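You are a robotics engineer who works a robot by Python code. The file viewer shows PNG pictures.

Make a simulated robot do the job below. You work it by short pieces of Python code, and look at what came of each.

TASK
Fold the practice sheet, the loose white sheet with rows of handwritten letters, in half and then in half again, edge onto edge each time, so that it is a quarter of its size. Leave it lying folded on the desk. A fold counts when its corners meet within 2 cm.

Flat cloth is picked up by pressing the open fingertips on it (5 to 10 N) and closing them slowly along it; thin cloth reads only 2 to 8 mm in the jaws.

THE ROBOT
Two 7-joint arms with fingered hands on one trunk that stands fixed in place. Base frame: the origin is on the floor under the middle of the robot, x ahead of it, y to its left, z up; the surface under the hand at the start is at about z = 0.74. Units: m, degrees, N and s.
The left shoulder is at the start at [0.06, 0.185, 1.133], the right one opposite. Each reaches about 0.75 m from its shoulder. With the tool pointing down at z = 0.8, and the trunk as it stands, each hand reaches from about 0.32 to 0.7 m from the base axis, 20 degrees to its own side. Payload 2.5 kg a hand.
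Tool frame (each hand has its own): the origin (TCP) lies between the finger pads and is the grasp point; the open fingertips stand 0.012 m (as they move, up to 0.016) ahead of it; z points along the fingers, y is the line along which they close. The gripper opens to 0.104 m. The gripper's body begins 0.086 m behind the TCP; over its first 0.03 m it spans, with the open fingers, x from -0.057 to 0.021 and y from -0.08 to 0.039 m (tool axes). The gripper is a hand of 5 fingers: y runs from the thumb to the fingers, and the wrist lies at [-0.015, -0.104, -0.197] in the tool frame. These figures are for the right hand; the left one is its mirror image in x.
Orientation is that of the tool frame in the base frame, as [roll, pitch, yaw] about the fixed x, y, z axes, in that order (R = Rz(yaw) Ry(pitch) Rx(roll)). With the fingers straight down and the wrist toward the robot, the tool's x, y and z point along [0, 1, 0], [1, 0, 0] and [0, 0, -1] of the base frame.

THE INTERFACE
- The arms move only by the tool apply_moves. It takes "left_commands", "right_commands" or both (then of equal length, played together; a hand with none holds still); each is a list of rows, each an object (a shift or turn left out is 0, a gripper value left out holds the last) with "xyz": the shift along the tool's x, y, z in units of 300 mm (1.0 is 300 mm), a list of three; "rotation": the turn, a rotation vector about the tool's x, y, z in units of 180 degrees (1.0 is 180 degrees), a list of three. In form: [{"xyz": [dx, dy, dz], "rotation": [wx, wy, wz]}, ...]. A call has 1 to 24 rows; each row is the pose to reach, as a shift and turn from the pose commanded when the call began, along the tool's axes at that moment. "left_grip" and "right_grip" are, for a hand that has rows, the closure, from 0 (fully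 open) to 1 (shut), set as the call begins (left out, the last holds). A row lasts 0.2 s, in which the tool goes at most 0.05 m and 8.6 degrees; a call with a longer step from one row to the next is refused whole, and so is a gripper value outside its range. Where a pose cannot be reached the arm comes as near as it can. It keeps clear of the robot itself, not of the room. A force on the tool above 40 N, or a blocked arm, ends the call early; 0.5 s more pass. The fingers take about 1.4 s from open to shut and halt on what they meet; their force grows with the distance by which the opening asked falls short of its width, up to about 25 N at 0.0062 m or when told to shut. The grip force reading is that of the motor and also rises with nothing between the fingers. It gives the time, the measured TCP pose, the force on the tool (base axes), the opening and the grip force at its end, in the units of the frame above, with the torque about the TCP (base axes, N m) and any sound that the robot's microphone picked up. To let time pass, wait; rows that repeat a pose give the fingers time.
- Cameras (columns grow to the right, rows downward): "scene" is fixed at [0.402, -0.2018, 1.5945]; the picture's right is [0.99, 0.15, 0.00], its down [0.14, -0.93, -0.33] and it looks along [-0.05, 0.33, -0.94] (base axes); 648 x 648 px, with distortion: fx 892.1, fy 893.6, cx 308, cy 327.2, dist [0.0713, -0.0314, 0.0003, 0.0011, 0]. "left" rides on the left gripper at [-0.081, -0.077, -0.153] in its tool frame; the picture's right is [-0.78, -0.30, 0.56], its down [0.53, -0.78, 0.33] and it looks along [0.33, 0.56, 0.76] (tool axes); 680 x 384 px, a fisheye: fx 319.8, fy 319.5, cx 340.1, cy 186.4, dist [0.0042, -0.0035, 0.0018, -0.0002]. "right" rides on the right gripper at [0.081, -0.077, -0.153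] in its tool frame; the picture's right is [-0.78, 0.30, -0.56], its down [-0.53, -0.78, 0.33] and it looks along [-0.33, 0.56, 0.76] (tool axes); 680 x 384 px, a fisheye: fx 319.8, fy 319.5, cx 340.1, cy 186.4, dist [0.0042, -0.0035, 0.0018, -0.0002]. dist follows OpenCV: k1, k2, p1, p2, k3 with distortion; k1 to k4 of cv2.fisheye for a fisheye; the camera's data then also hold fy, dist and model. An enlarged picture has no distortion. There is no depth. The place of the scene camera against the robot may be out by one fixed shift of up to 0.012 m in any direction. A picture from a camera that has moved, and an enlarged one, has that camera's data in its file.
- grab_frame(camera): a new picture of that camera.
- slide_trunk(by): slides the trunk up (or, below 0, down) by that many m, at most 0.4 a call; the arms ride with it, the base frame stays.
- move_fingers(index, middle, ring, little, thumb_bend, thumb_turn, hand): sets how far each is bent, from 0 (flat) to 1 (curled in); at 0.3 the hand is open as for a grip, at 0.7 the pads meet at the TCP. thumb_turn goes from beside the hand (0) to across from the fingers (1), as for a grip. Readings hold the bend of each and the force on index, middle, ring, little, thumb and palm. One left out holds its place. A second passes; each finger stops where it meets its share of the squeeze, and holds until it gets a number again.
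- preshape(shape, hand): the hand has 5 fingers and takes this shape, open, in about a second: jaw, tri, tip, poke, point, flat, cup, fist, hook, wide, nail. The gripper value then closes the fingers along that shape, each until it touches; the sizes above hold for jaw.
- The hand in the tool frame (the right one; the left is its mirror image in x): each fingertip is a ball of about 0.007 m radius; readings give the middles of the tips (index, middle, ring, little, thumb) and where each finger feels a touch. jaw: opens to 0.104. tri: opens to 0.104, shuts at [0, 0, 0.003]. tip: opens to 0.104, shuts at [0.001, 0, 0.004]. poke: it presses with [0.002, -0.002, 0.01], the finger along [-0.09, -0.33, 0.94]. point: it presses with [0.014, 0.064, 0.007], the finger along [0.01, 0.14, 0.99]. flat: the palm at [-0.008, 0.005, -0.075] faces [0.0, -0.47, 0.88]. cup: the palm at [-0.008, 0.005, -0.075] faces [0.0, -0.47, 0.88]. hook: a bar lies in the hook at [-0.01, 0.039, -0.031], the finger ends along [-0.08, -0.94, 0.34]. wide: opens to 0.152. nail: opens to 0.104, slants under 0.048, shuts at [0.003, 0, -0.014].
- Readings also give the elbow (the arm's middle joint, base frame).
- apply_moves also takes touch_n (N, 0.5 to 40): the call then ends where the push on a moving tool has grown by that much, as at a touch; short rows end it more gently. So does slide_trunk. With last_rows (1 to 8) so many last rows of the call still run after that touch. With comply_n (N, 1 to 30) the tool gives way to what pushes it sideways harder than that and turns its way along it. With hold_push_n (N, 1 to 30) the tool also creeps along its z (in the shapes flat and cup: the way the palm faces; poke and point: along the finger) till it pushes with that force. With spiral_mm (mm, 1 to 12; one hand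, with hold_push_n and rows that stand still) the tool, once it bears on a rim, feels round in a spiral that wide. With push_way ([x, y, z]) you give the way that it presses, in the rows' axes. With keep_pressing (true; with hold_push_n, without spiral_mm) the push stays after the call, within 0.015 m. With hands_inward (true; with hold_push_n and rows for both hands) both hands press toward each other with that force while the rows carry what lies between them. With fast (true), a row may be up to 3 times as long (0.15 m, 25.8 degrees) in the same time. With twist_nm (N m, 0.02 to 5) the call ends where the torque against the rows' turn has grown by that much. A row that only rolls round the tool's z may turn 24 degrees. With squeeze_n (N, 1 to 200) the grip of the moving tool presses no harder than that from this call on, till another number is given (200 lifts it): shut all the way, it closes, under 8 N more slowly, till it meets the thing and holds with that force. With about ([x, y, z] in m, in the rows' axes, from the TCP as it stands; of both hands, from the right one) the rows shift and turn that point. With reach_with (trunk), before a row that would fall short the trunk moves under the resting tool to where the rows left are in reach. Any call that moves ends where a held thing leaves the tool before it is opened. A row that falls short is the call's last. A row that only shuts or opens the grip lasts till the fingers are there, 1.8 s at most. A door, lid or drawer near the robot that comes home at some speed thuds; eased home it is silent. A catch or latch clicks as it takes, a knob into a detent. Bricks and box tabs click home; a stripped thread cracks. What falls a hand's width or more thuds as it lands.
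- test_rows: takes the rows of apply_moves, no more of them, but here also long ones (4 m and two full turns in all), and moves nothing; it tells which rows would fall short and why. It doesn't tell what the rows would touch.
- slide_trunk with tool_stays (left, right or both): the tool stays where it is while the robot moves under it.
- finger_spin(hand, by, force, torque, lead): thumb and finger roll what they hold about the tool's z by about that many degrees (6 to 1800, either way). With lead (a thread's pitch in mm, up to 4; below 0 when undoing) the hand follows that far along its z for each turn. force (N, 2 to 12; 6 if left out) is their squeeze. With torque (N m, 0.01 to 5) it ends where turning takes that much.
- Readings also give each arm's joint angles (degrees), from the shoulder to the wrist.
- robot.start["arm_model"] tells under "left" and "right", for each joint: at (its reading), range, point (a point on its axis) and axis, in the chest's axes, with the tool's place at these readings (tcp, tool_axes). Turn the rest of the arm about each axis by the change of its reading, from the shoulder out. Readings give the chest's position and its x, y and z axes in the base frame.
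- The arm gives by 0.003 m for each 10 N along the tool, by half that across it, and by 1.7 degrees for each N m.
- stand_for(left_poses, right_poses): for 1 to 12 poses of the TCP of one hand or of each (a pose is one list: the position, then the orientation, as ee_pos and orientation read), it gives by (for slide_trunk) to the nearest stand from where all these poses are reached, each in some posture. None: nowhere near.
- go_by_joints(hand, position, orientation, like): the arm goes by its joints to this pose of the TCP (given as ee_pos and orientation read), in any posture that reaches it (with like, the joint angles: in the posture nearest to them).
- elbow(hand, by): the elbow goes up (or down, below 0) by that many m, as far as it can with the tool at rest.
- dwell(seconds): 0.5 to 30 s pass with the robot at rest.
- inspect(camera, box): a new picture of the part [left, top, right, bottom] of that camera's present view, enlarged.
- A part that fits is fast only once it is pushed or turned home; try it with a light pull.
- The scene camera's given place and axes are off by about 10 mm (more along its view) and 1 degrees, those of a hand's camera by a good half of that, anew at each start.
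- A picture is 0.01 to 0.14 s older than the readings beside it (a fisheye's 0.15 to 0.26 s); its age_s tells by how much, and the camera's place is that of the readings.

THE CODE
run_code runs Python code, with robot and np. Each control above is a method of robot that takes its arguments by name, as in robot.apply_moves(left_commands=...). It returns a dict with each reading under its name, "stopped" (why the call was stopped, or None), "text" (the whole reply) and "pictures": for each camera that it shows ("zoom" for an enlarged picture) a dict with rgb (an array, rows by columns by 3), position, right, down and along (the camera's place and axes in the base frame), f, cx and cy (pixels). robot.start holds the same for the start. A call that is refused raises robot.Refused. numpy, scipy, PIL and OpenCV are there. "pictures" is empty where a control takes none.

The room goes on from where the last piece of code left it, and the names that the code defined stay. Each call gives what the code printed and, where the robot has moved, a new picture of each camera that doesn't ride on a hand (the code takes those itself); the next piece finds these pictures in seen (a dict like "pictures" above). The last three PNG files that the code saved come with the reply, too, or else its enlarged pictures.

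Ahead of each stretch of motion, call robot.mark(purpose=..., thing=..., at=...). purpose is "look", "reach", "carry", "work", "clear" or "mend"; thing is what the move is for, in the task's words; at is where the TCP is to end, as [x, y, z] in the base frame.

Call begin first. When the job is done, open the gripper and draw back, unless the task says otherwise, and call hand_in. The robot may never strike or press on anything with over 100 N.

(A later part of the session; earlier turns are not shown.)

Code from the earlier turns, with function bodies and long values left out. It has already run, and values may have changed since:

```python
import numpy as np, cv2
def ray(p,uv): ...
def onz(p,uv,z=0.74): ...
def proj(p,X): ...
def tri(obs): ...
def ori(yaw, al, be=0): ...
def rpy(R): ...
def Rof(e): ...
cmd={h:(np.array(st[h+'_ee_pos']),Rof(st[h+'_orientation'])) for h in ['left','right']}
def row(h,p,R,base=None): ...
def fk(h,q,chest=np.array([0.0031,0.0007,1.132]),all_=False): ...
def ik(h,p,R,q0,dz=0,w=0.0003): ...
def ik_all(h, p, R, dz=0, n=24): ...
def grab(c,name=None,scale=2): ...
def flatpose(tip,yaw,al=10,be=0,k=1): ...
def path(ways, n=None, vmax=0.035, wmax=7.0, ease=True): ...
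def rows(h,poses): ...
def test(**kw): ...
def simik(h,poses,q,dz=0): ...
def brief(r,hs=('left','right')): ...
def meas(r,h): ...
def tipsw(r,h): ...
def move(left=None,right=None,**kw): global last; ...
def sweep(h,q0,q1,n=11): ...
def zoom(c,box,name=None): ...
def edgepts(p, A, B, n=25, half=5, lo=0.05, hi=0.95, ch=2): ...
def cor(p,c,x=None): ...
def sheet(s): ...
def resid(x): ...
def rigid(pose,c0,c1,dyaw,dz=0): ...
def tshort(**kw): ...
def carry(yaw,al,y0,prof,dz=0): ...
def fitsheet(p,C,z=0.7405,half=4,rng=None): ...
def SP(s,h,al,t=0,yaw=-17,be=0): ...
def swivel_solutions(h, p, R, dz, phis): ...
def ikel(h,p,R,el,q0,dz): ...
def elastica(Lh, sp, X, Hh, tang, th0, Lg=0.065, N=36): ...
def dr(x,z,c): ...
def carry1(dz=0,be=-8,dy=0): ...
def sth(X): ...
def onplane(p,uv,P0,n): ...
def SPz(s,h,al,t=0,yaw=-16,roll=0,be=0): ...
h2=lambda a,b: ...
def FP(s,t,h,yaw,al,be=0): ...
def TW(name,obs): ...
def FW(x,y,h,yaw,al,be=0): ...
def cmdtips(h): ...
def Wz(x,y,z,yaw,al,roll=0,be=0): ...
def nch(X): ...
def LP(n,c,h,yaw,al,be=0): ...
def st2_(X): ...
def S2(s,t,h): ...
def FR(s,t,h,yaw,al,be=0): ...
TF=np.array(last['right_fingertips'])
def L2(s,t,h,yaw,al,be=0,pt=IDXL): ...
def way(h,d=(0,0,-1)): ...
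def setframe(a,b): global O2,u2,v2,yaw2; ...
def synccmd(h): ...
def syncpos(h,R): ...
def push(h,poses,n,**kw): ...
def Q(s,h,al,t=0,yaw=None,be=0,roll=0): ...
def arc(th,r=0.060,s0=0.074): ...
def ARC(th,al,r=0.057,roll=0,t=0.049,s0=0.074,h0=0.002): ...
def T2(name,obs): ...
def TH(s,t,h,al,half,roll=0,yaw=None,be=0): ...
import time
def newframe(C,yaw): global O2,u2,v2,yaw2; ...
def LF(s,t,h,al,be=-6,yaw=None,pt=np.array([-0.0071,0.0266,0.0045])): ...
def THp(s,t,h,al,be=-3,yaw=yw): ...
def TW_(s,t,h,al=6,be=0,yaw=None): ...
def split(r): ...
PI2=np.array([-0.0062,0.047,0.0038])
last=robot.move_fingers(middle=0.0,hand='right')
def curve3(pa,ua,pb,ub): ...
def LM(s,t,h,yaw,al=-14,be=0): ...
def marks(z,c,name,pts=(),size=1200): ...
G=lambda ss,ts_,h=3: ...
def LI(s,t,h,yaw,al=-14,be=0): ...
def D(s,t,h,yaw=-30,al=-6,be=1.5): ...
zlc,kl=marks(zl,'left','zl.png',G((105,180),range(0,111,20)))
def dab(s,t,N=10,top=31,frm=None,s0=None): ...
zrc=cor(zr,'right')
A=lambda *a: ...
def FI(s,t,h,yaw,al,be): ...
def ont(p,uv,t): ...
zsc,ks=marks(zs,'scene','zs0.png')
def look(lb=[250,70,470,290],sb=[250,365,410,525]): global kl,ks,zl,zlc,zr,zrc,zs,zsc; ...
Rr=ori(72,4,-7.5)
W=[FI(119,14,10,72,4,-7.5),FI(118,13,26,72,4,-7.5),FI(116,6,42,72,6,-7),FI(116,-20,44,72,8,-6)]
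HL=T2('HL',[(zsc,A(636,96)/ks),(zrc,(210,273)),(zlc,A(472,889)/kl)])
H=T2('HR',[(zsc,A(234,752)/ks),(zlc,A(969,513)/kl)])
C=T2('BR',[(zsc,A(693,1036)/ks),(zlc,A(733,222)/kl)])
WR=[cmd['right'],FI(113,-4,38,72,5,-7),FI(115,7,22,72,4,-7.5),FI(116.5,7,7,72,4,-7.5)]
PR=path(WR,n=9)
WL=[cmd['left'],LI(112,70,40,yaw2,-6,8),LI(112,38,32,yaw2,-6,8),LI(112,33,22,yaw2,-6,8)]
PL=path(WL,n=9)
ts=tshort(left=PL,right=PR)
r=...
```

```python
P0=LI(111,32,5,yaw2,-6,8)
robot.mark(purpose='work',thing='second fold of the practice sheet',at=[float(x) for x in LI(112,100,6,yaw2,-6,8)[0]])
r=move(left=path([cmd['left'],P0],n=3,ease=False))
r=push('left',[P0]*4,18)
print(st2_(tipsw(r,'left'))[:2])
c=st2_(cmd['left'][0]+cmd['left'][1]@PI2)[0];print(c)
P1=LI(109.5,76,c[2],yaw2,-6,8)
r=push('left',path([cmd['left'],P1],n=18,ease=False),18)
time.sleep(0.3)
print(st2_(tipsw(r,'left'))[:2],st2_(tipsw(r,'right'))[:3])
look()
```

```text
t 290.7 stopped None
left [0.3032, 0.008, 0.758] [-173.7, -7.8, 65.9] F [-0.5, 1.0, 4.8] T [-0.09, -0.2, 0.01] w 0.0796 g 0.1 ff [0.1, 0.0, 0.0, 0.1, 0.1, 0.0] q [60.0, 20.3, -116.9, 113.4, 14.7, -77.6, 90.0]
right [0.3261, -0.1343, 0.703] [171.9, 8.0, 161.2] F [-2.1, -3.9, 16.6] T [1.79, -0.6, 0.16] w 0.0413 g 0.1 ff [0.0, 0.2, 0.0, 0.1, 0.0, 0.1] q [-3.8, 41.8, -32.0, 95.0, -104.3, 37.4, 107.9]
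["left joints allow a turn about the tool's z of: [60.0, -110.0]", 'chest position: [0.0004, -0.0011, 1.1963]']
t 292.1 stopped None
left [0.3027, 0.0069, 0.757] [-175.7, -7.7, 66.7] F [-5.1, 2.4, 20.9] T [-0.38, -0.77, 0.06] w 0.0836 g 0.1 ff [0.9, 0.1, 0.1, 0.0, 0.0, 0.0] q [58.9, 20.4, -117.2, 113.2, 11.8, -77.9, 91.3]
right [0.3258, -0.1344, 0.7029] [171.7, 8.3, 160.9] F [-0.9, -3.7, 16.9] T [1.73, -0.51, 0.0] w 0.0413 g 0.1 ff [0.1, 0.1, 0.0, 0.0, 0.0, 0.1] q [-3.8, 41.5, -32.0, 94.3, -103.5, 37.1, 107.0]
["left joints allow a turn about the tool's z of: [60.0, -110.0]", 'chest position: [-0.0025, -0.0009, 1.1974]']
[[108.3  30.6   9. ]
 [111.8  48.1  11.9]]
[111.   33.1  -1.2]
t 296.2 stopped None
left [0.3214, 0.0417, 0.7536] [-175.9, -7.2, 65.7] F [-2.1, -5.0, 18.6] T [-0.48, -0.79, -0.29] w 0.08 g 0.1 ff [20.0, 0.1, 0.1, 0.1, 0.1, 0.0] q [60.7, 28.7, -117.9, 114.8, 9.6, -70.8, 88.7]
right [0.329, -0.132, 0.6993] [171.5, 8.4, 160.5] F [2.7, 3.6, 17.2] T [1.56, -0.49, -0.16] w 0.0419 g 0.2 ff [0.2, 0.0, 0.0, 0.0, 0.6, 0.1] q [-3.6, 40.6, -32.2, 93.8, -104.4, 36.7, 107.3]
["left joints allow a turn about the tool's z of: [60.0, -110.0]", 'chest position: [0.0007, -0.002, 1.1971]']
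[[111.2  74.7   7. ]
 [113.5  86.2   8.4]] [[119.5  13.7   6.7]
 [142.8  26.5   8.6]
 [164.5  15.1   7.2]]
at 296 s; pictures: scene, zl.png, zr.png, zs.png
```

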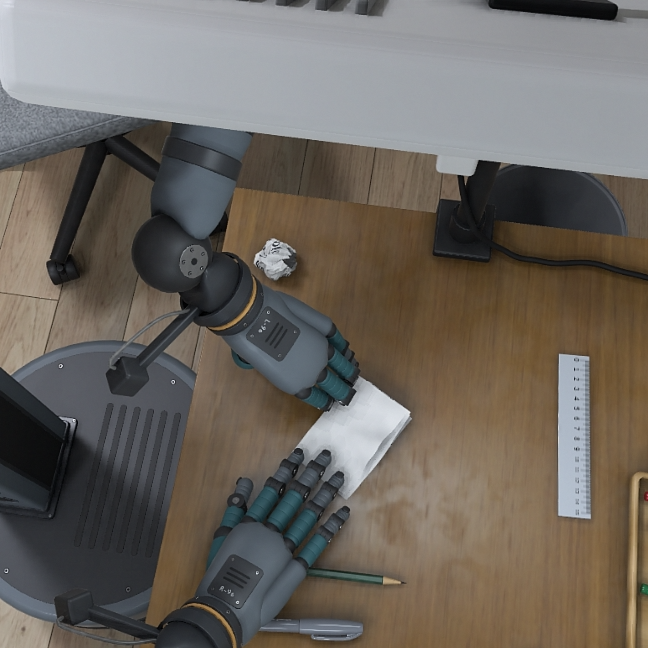

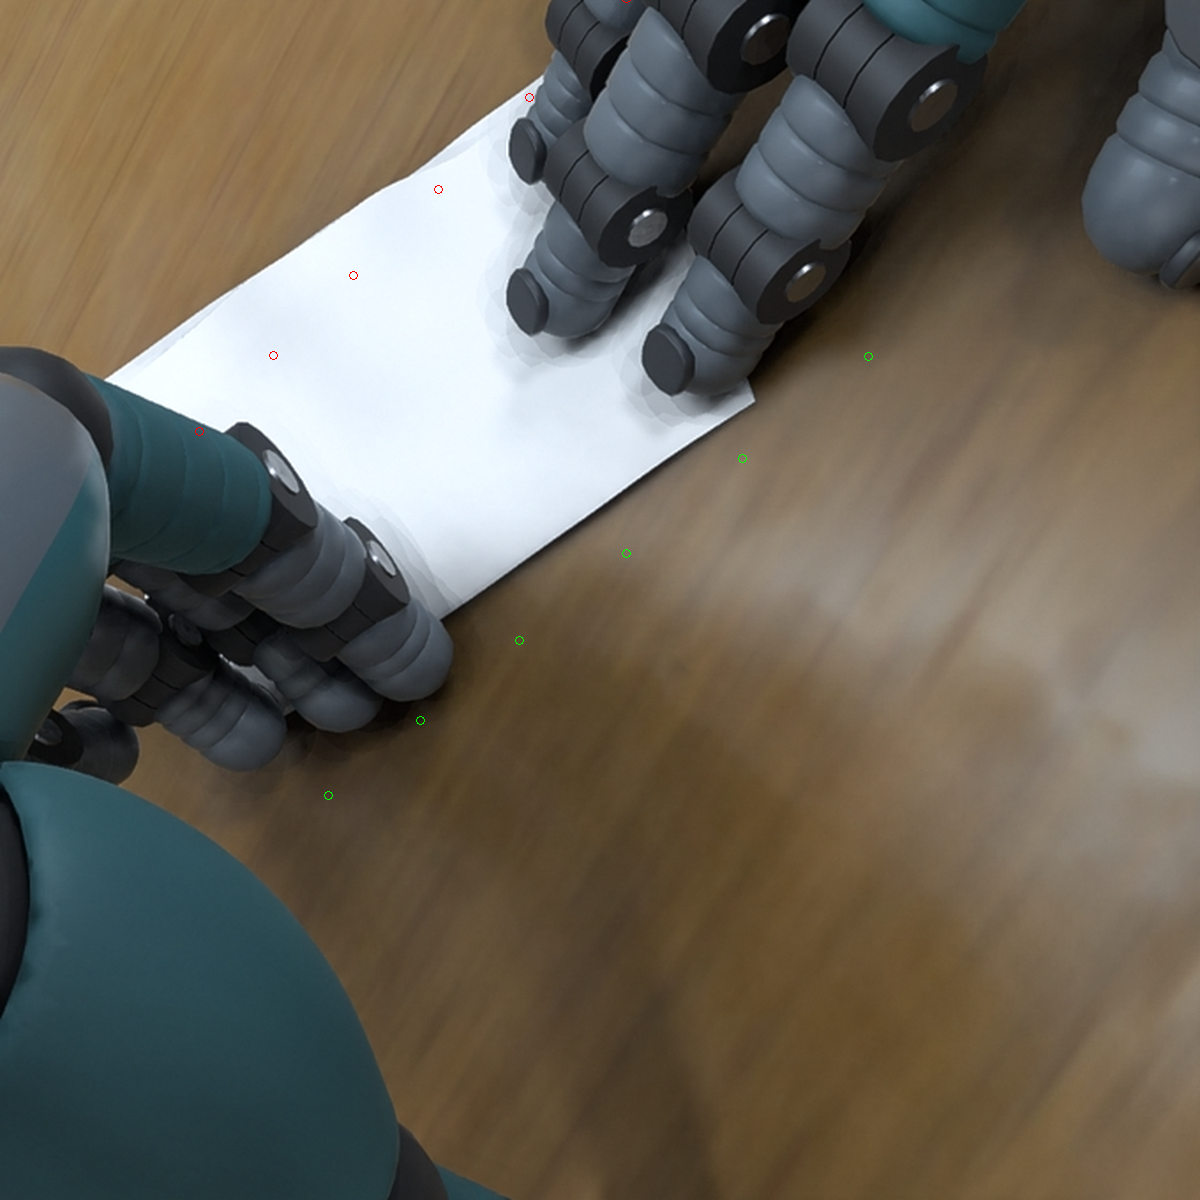

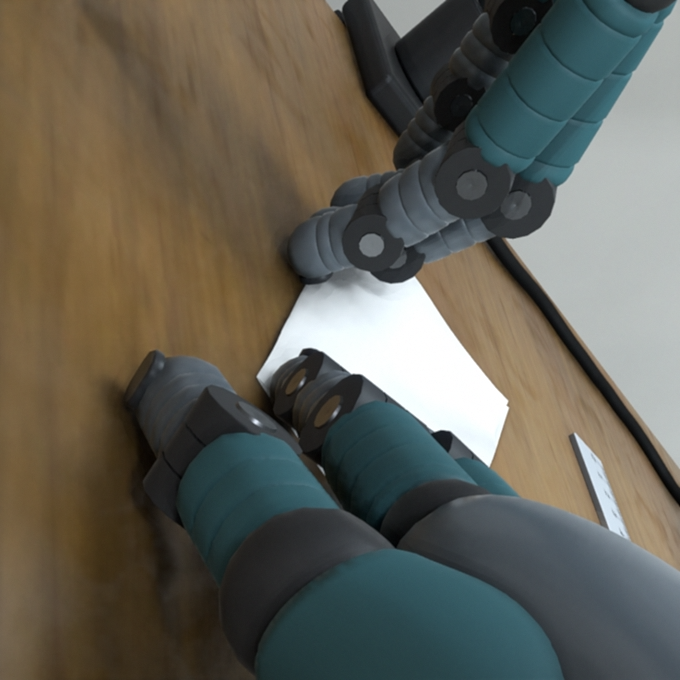

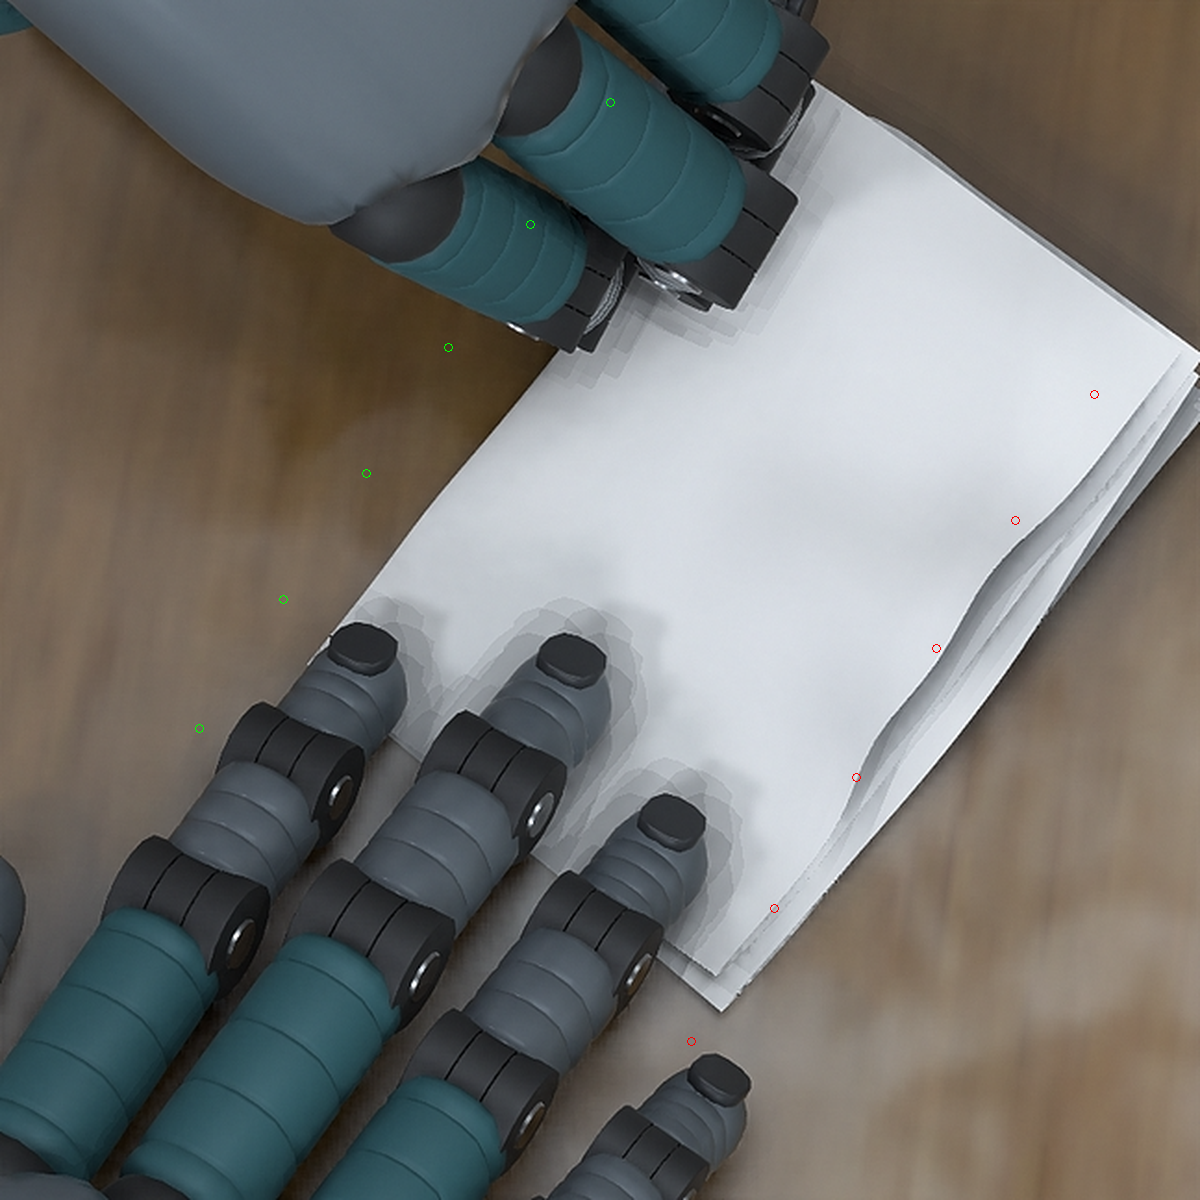

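```python
W=[LI(110,72,6,yaw2,-6,8),LI(110,70,16,yaw2,-6,8),LI(113,48,26,yaw2-6,-6,8)]
robot.mark(purpose='mend',thing='second fold of the practice sheet',at=[float(x) for x in W[-1][0]])
r=move(left=W[:2]+path(W[1:],n=3))
time.sleep(0.5)
print(st2_(tipsw(r,'left'))[:3])
look(sb=[260,365,420,525])
```

```text
t 297.8 stopped None
left [0.3136, 0.0263, 0.7762] [-173.8, -8.0, 60.4] F [0.5, -0.6, 0.6] T [0.0, 0.02, 0.03] w 0.0812 g 0.1 ff [0.0, 0.0, 0.0, 0.1, 0.1, 0.0] q [63.7, 26.5, -116.5, 118.1, 15.7, -73.0, 83.1]
right [0.3293, -0.132, 0.6992] [171.5, 8.2, 160.6] F [1.2, 1.4, 17.9] T [1.66, -0.59, -0.09] w 0.0419 g 0.3 ff [0.4, 0.0, 0.2, 0.1, 0.3, 0.1] q [-3.7, 40.8, -32.2, 93.8, -103.8, 36.7, 106.8]
["left joints allow a turn about the tool's z of: [50.0, -110.0]", 'chest position: [0.0006, -0.0008, 1.1954]']
[[111.   47.4  27.4]
 [113.7  64.3  29.3]
 [116.7  79.4  35.6]]
at 298 s; pictures: scene, zl.png, zr.png, zs.png
```

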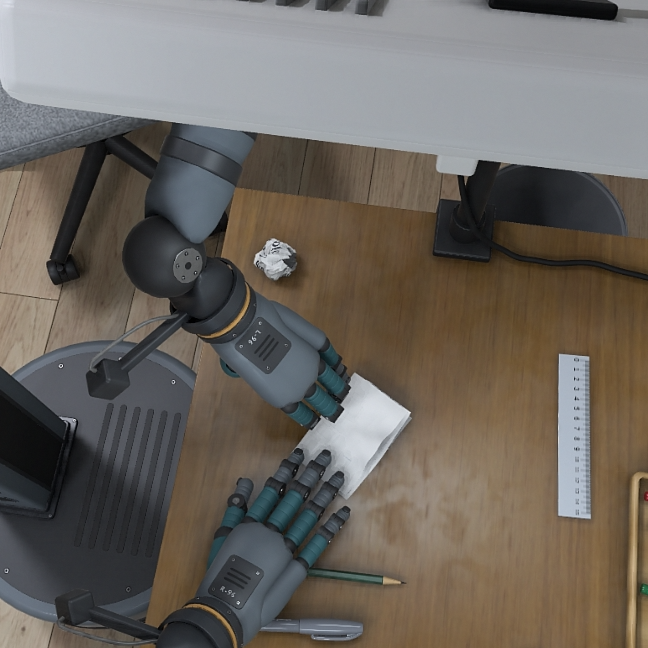

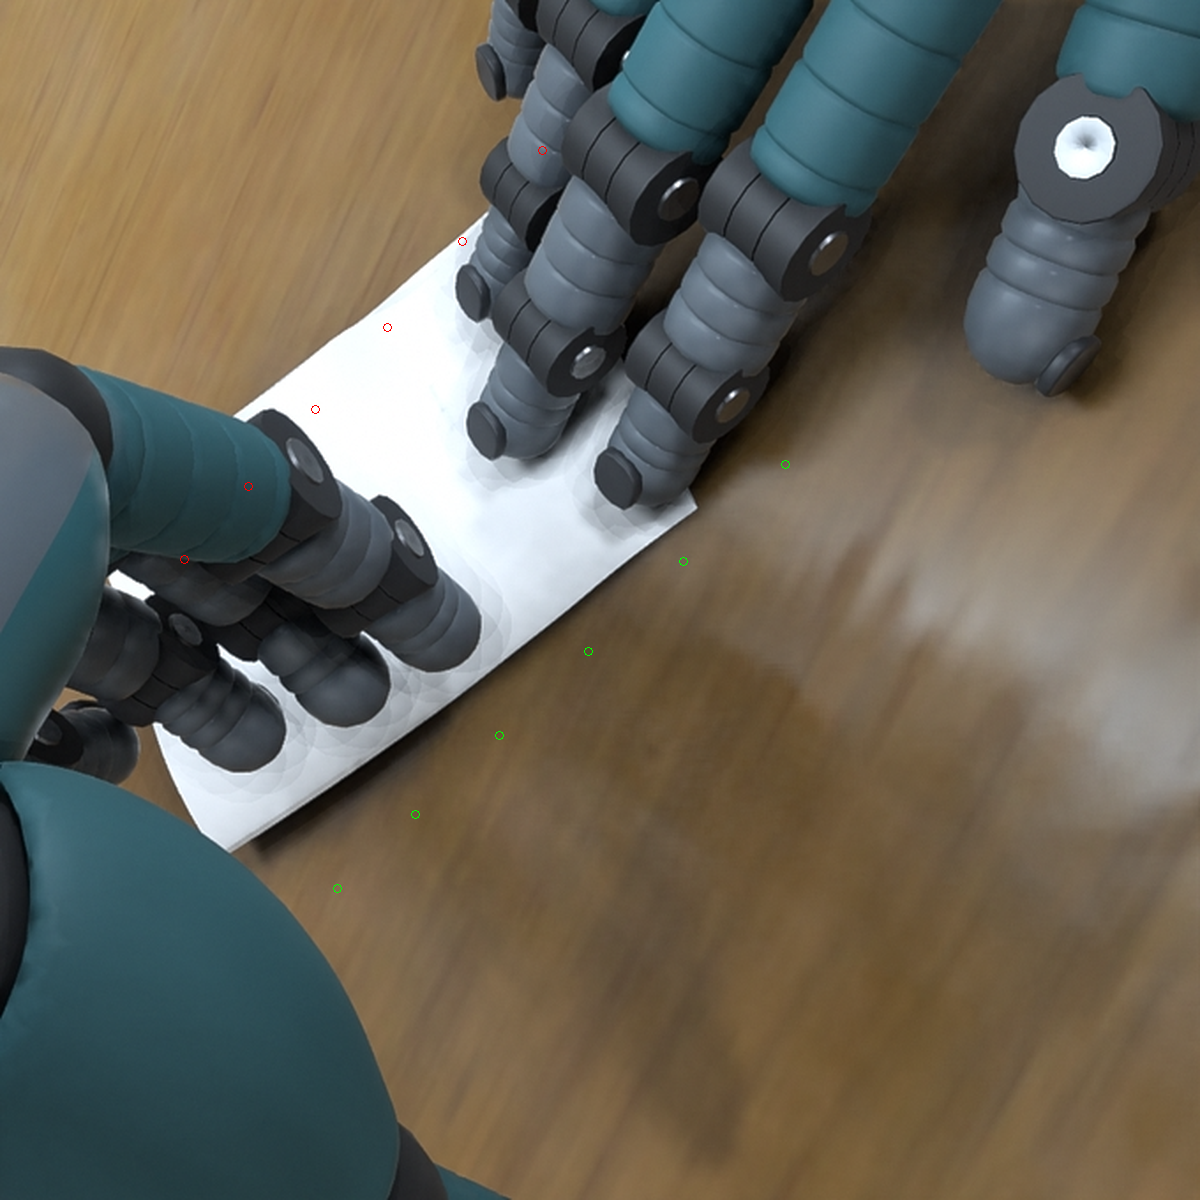

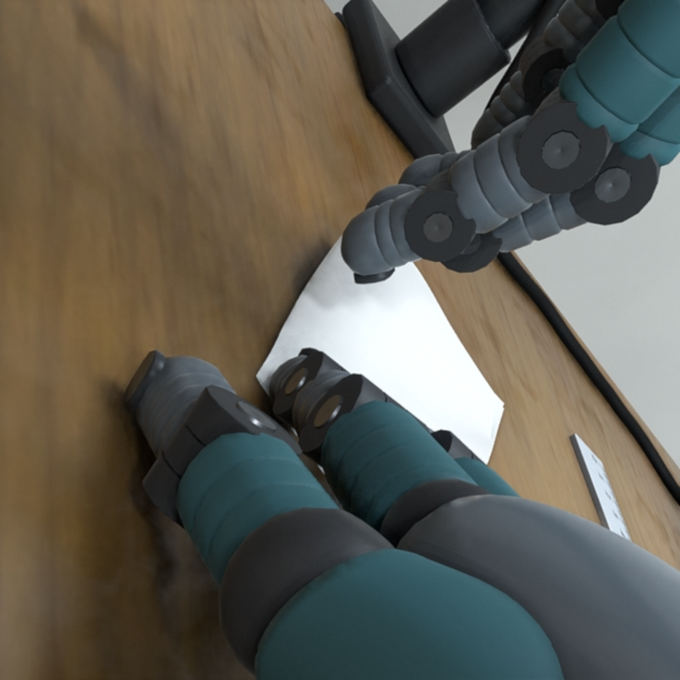

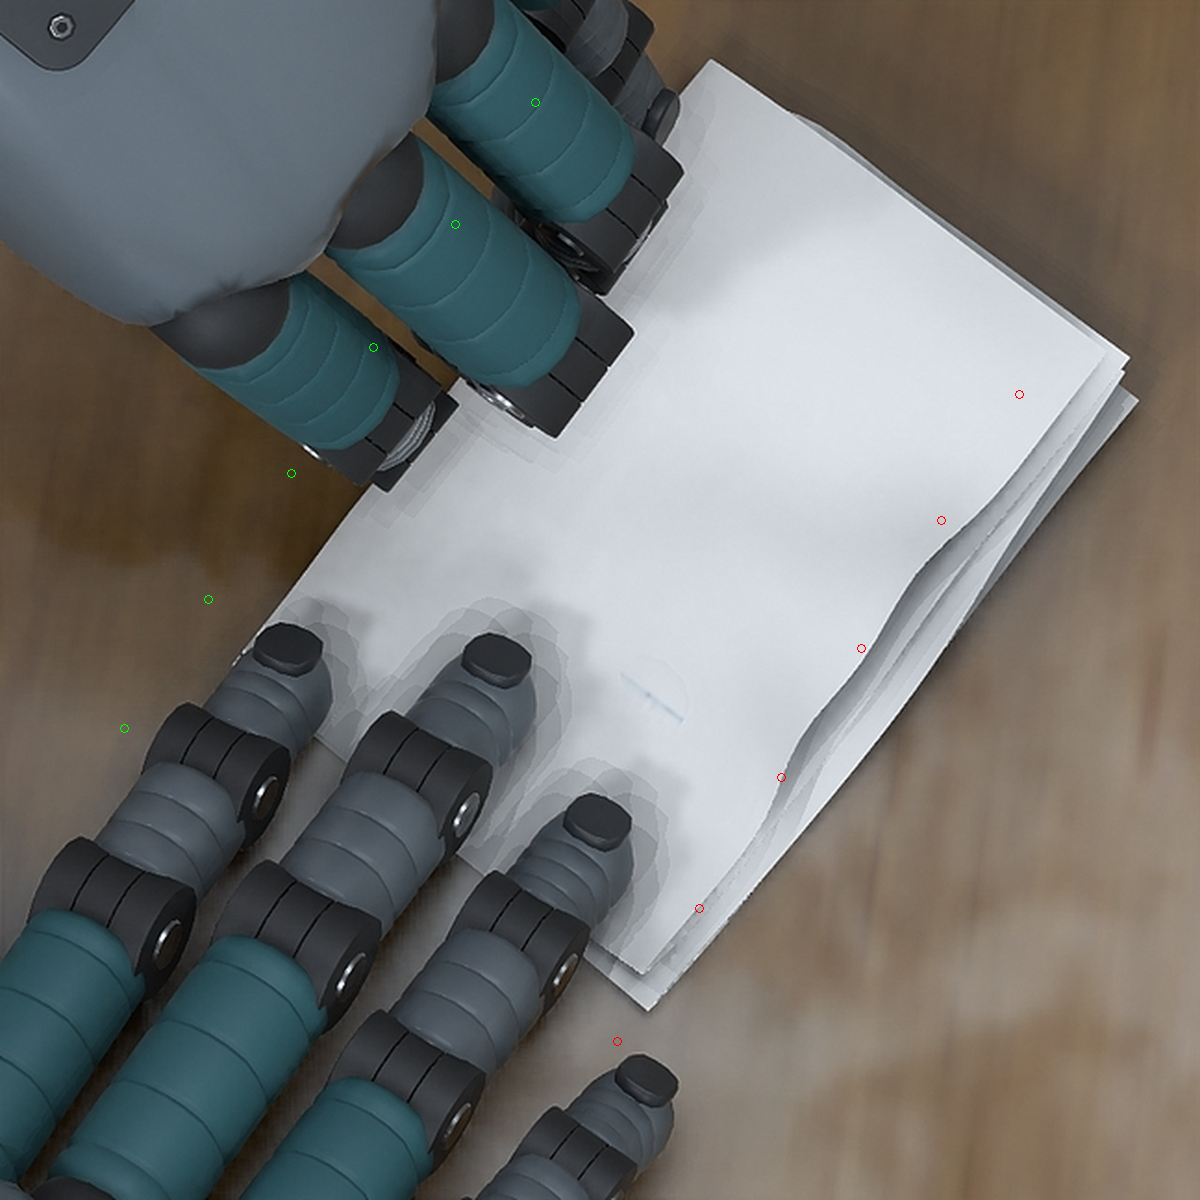

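```python
Cn=onz(zsc,A(648,1010)/ks,0.7392+0.003)[0];newframe(Cn,yaw2-6.5);print(yaw2)
print(st2_(onz(zsc,A((234,662),(300,575),(370,487),(455,385),(680,95),(711,60),(1139,400))/ks,0.7392+0.004)))
print(st2_(onz(zlc,A((697,508),(600,587),(500,665),(400,740),(300,808),(232,851))/kl,0.7392+0.004)))
P0=LI(114.5,30,5,yaw2,-6,8)
robot.mark(purpose='work',thing='second fold of the practice sheet',at=[float(x) for x in LI(114,100,6,yaw2,-6,8)[0]])
r=move(left=path([cmd['left'],LI(114.5,31,19,yaw2,-6,8),P0],n=5))
r=push('left',[P0]*3,16)
print(st2_(tipsw(r,'left'))[:2])
time.sleep(0.3);look(sb=[260,365,420,525])
```

```text
-30.143775489883264
[[110.6   1.4   4. ]
 [110.   15.6   4. ]
 [109.7  30.4   4. ]
 [109.8  48.1   4. ]
 [108.2  97.9   4. ]
 [108.4 104.3   4. ]
 [180.8 102.7   4. ]]
[[107.6  -0.2   4. ]
 [107.3  18.9   4. ]
 [107.3  39.9   4. ]
 [107.8  62.3   4. ]
 [109.4  86.2   4. ]
 [111.1 103.5   4. ]]
t 299.3 stopped None
left [0.3204, 0.0192, 0.7577] [-174.5, -7.9, 60.1] F [-0.6, 0.8, 7.5] T [-0.21, -0.25, 0.03] w 0.0809 g 0.0 ff [0.0, 0.0, 0.0, 0.0, 0.0, 0.1] q [62.0, 24.2, -117.5, 113.0, 13.7, -70.0, 83.9]
right [0.3291, -0.1322, 0.6994] [171.7, 8.3, 160.6] F [1.6, 2.7, 17.4] T [1.57, -0.57, -0.15] w 0.0419 g 0.9 ff [0.3, 0.1, 0.0, 0.0, 0.3, 0.0] q [-3.7, 40.8, -32.2, 93.7, -104.0, 36.8, 107.0]
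["left joints allow a turn about the tool's z of: [50.0, -120.0]", 'chest position: [0.0006, 0.0001, 1.1986]']
t 300.4 stopped None
left [0.3206, 0.0185, 0.7581] [-175.0, -7.9, 60.3] F [-2.7, 3.7, 18.8] T [-0.47, -0.71, 0.11] w 0.081 g 0.0 ff [0.0, 0.1, 0.0, 0.1, 0.1, 0.0] q [61.5, 24.2, -117.4, 112.8, 12.7, -70.3, 84.1]
right [0.3288, -0.1321, 0.6995] [171.6, 8.3, 160.4] F [2.4, 2.0, 16.6] T [1.59, -0.47, -0.2] w 0.042 g 0.7 ff [0.2, 0.1, 0.0, 0.1, 0.2, 0.0] q [-3.6, 40.8, -32.1, 93.6, -104.0, 36.8, 107.0]
["left joints allow a turn about the tool's z of: [50.0, -120.0]", 'chest position: [-0.0009, 0.0009, 1.1966]']
[[115.7  31.7  10.4]
 [116.1  48.1  12.7]]
at 300 s; pictures: scene, zl.png, zr.png, zs.png
```

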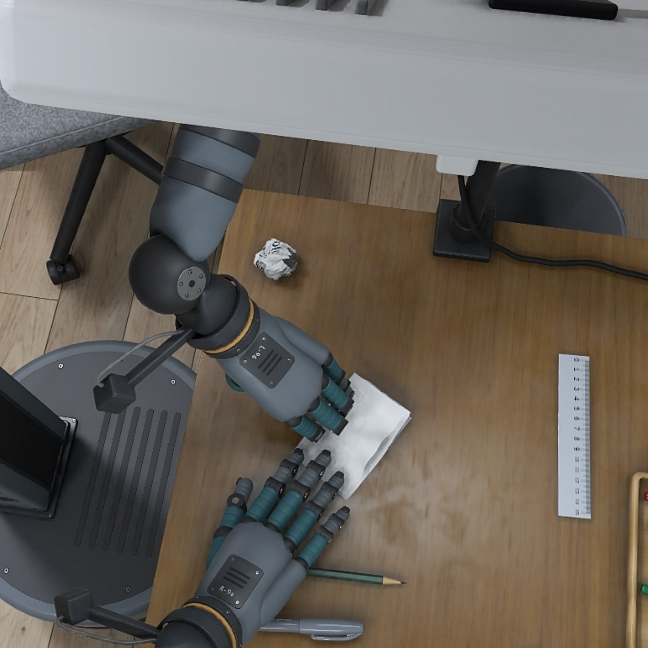

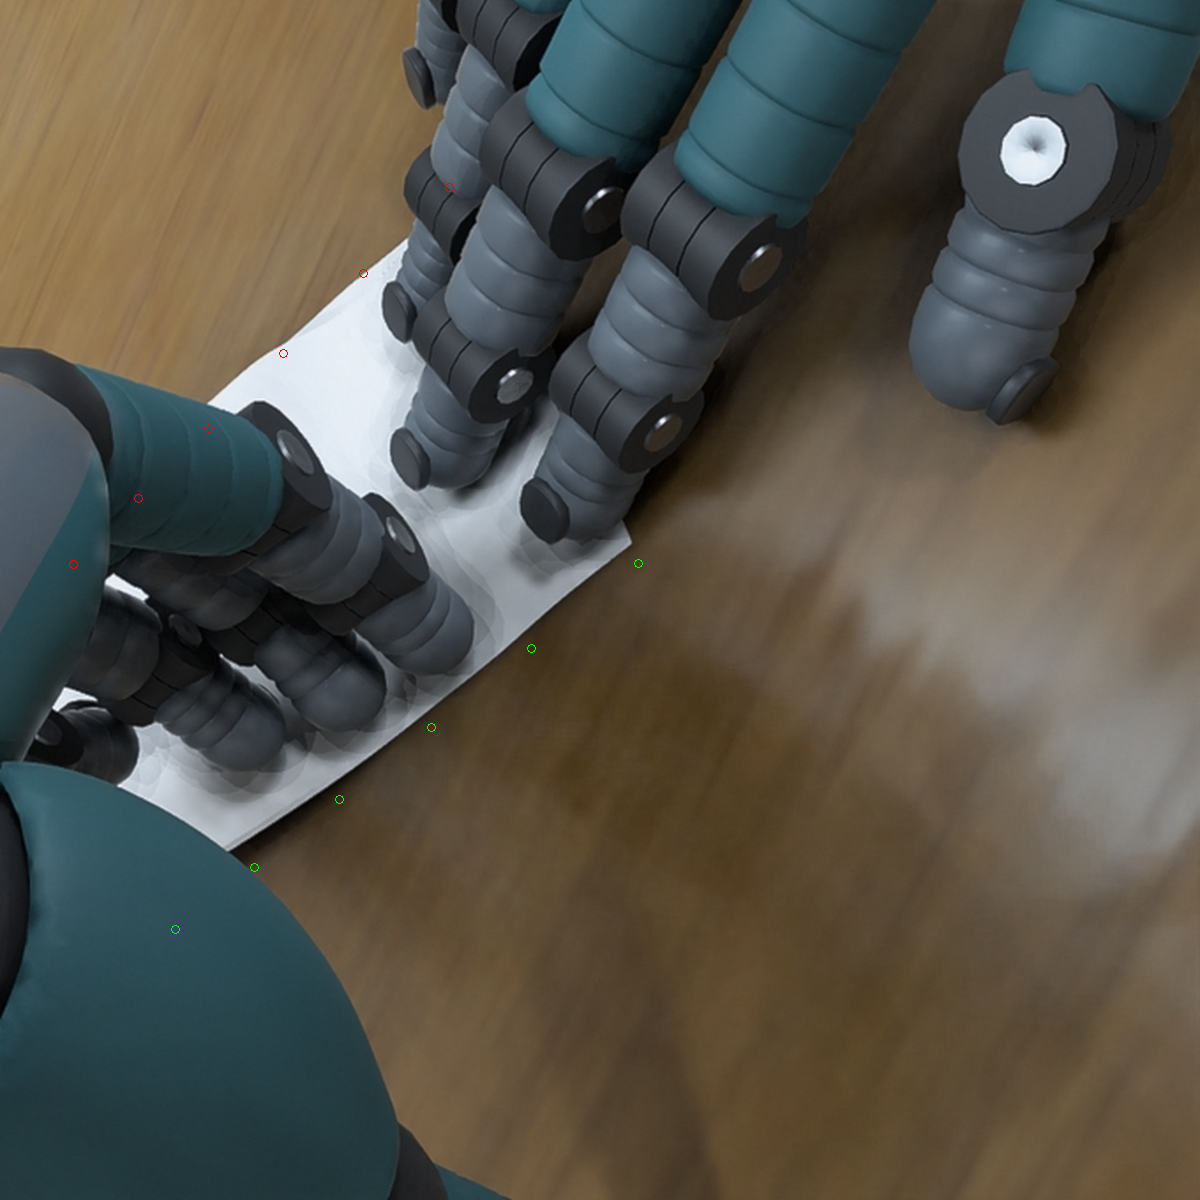

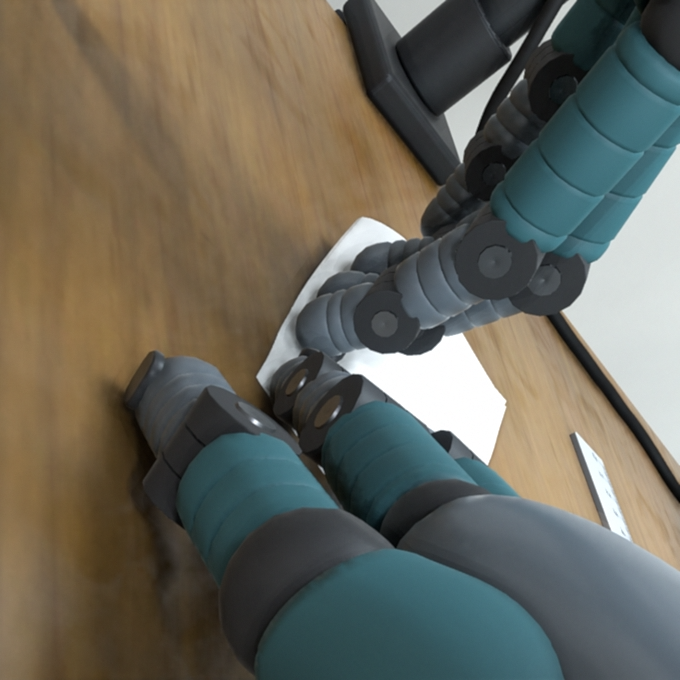

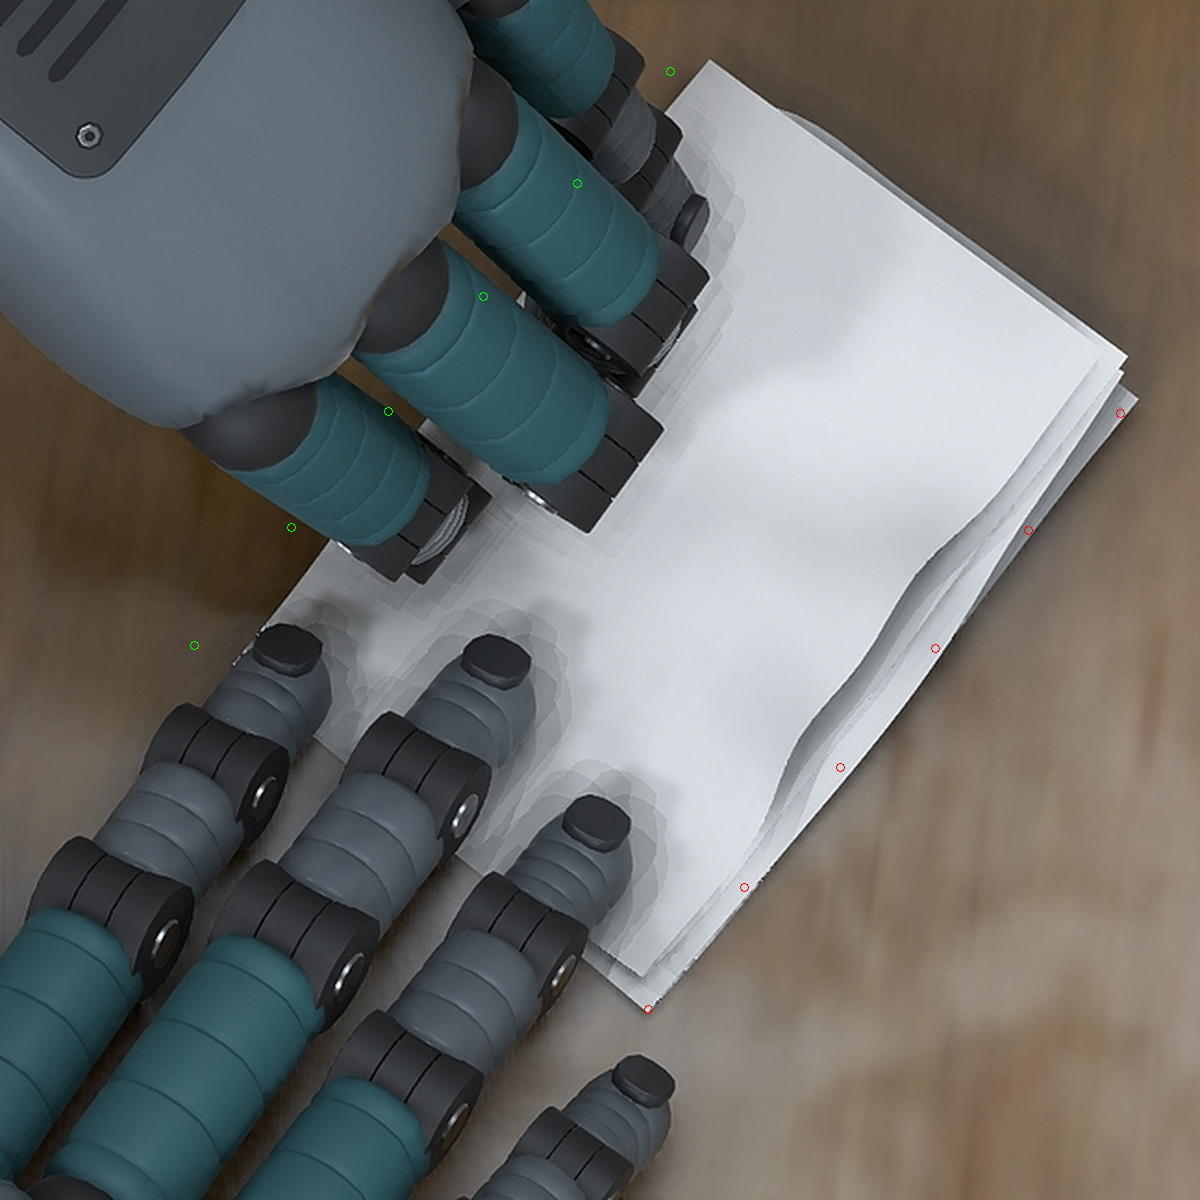

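```python
c=st2_(cmd['left'][0]+cmd['left'][1]@PI2)[0];print(c)
W=[cmd['left'],LI(111.5,46,c[2],yaw2,-6,8),LI(110.5,76,c[2],yaw2,-6,8)]
r=push('left',path(W,n=18,ease=False),15)
time.sleep(0.3)
print(st2_(tipsw(r,'left'))[:2],st2_(tipsw(r,'right'))[:3])
look(sb=[260,365,420,525])
```

```text
[113.5  29.5  -0.2]
t 304.4 stopped None
left [0.3362, 0.0523, 0.7549] [-175.2, -6.8, 57.9] F [-4.2, -11.7, 14.2] T [-0.58, -0.49, -0.56] w 0.0799 g 0.1 ff [0.0, 0.0, 0.1, 0.0, 0.0, 0.1] q [63.8, 32.6, -118.2, 113.5, 11.9, -60.5, 80.0]
right [0.3289, -0.1318, 0.6995] [171.6, 8.3, 160.4] F [1.9, 3.9, 17.8] T [1.46, -0.52, -0.25] w 0.042 g 0.2 ff [0.3, 0.0, 0.1, 0.0, 0.3, 0.0] q [-3.5, 40.6, -32.3, 93.9, -105.0, 36.9, 108.0]
["left joints allow a turn about the tool's z of: [50.0, -120.0]", 'chest position: [-0.0009, -0.0019, 1.1967]']
[[112.   66.7   7.5]
 [112.8  82.1   9.7]] [[118.9   1.2   7.8]
 [139.6  16.7   8.6]
 [161.4   8.3   8.4]]
at 304 s; pictures: scene, zl.png, zr.png, zs.png
```

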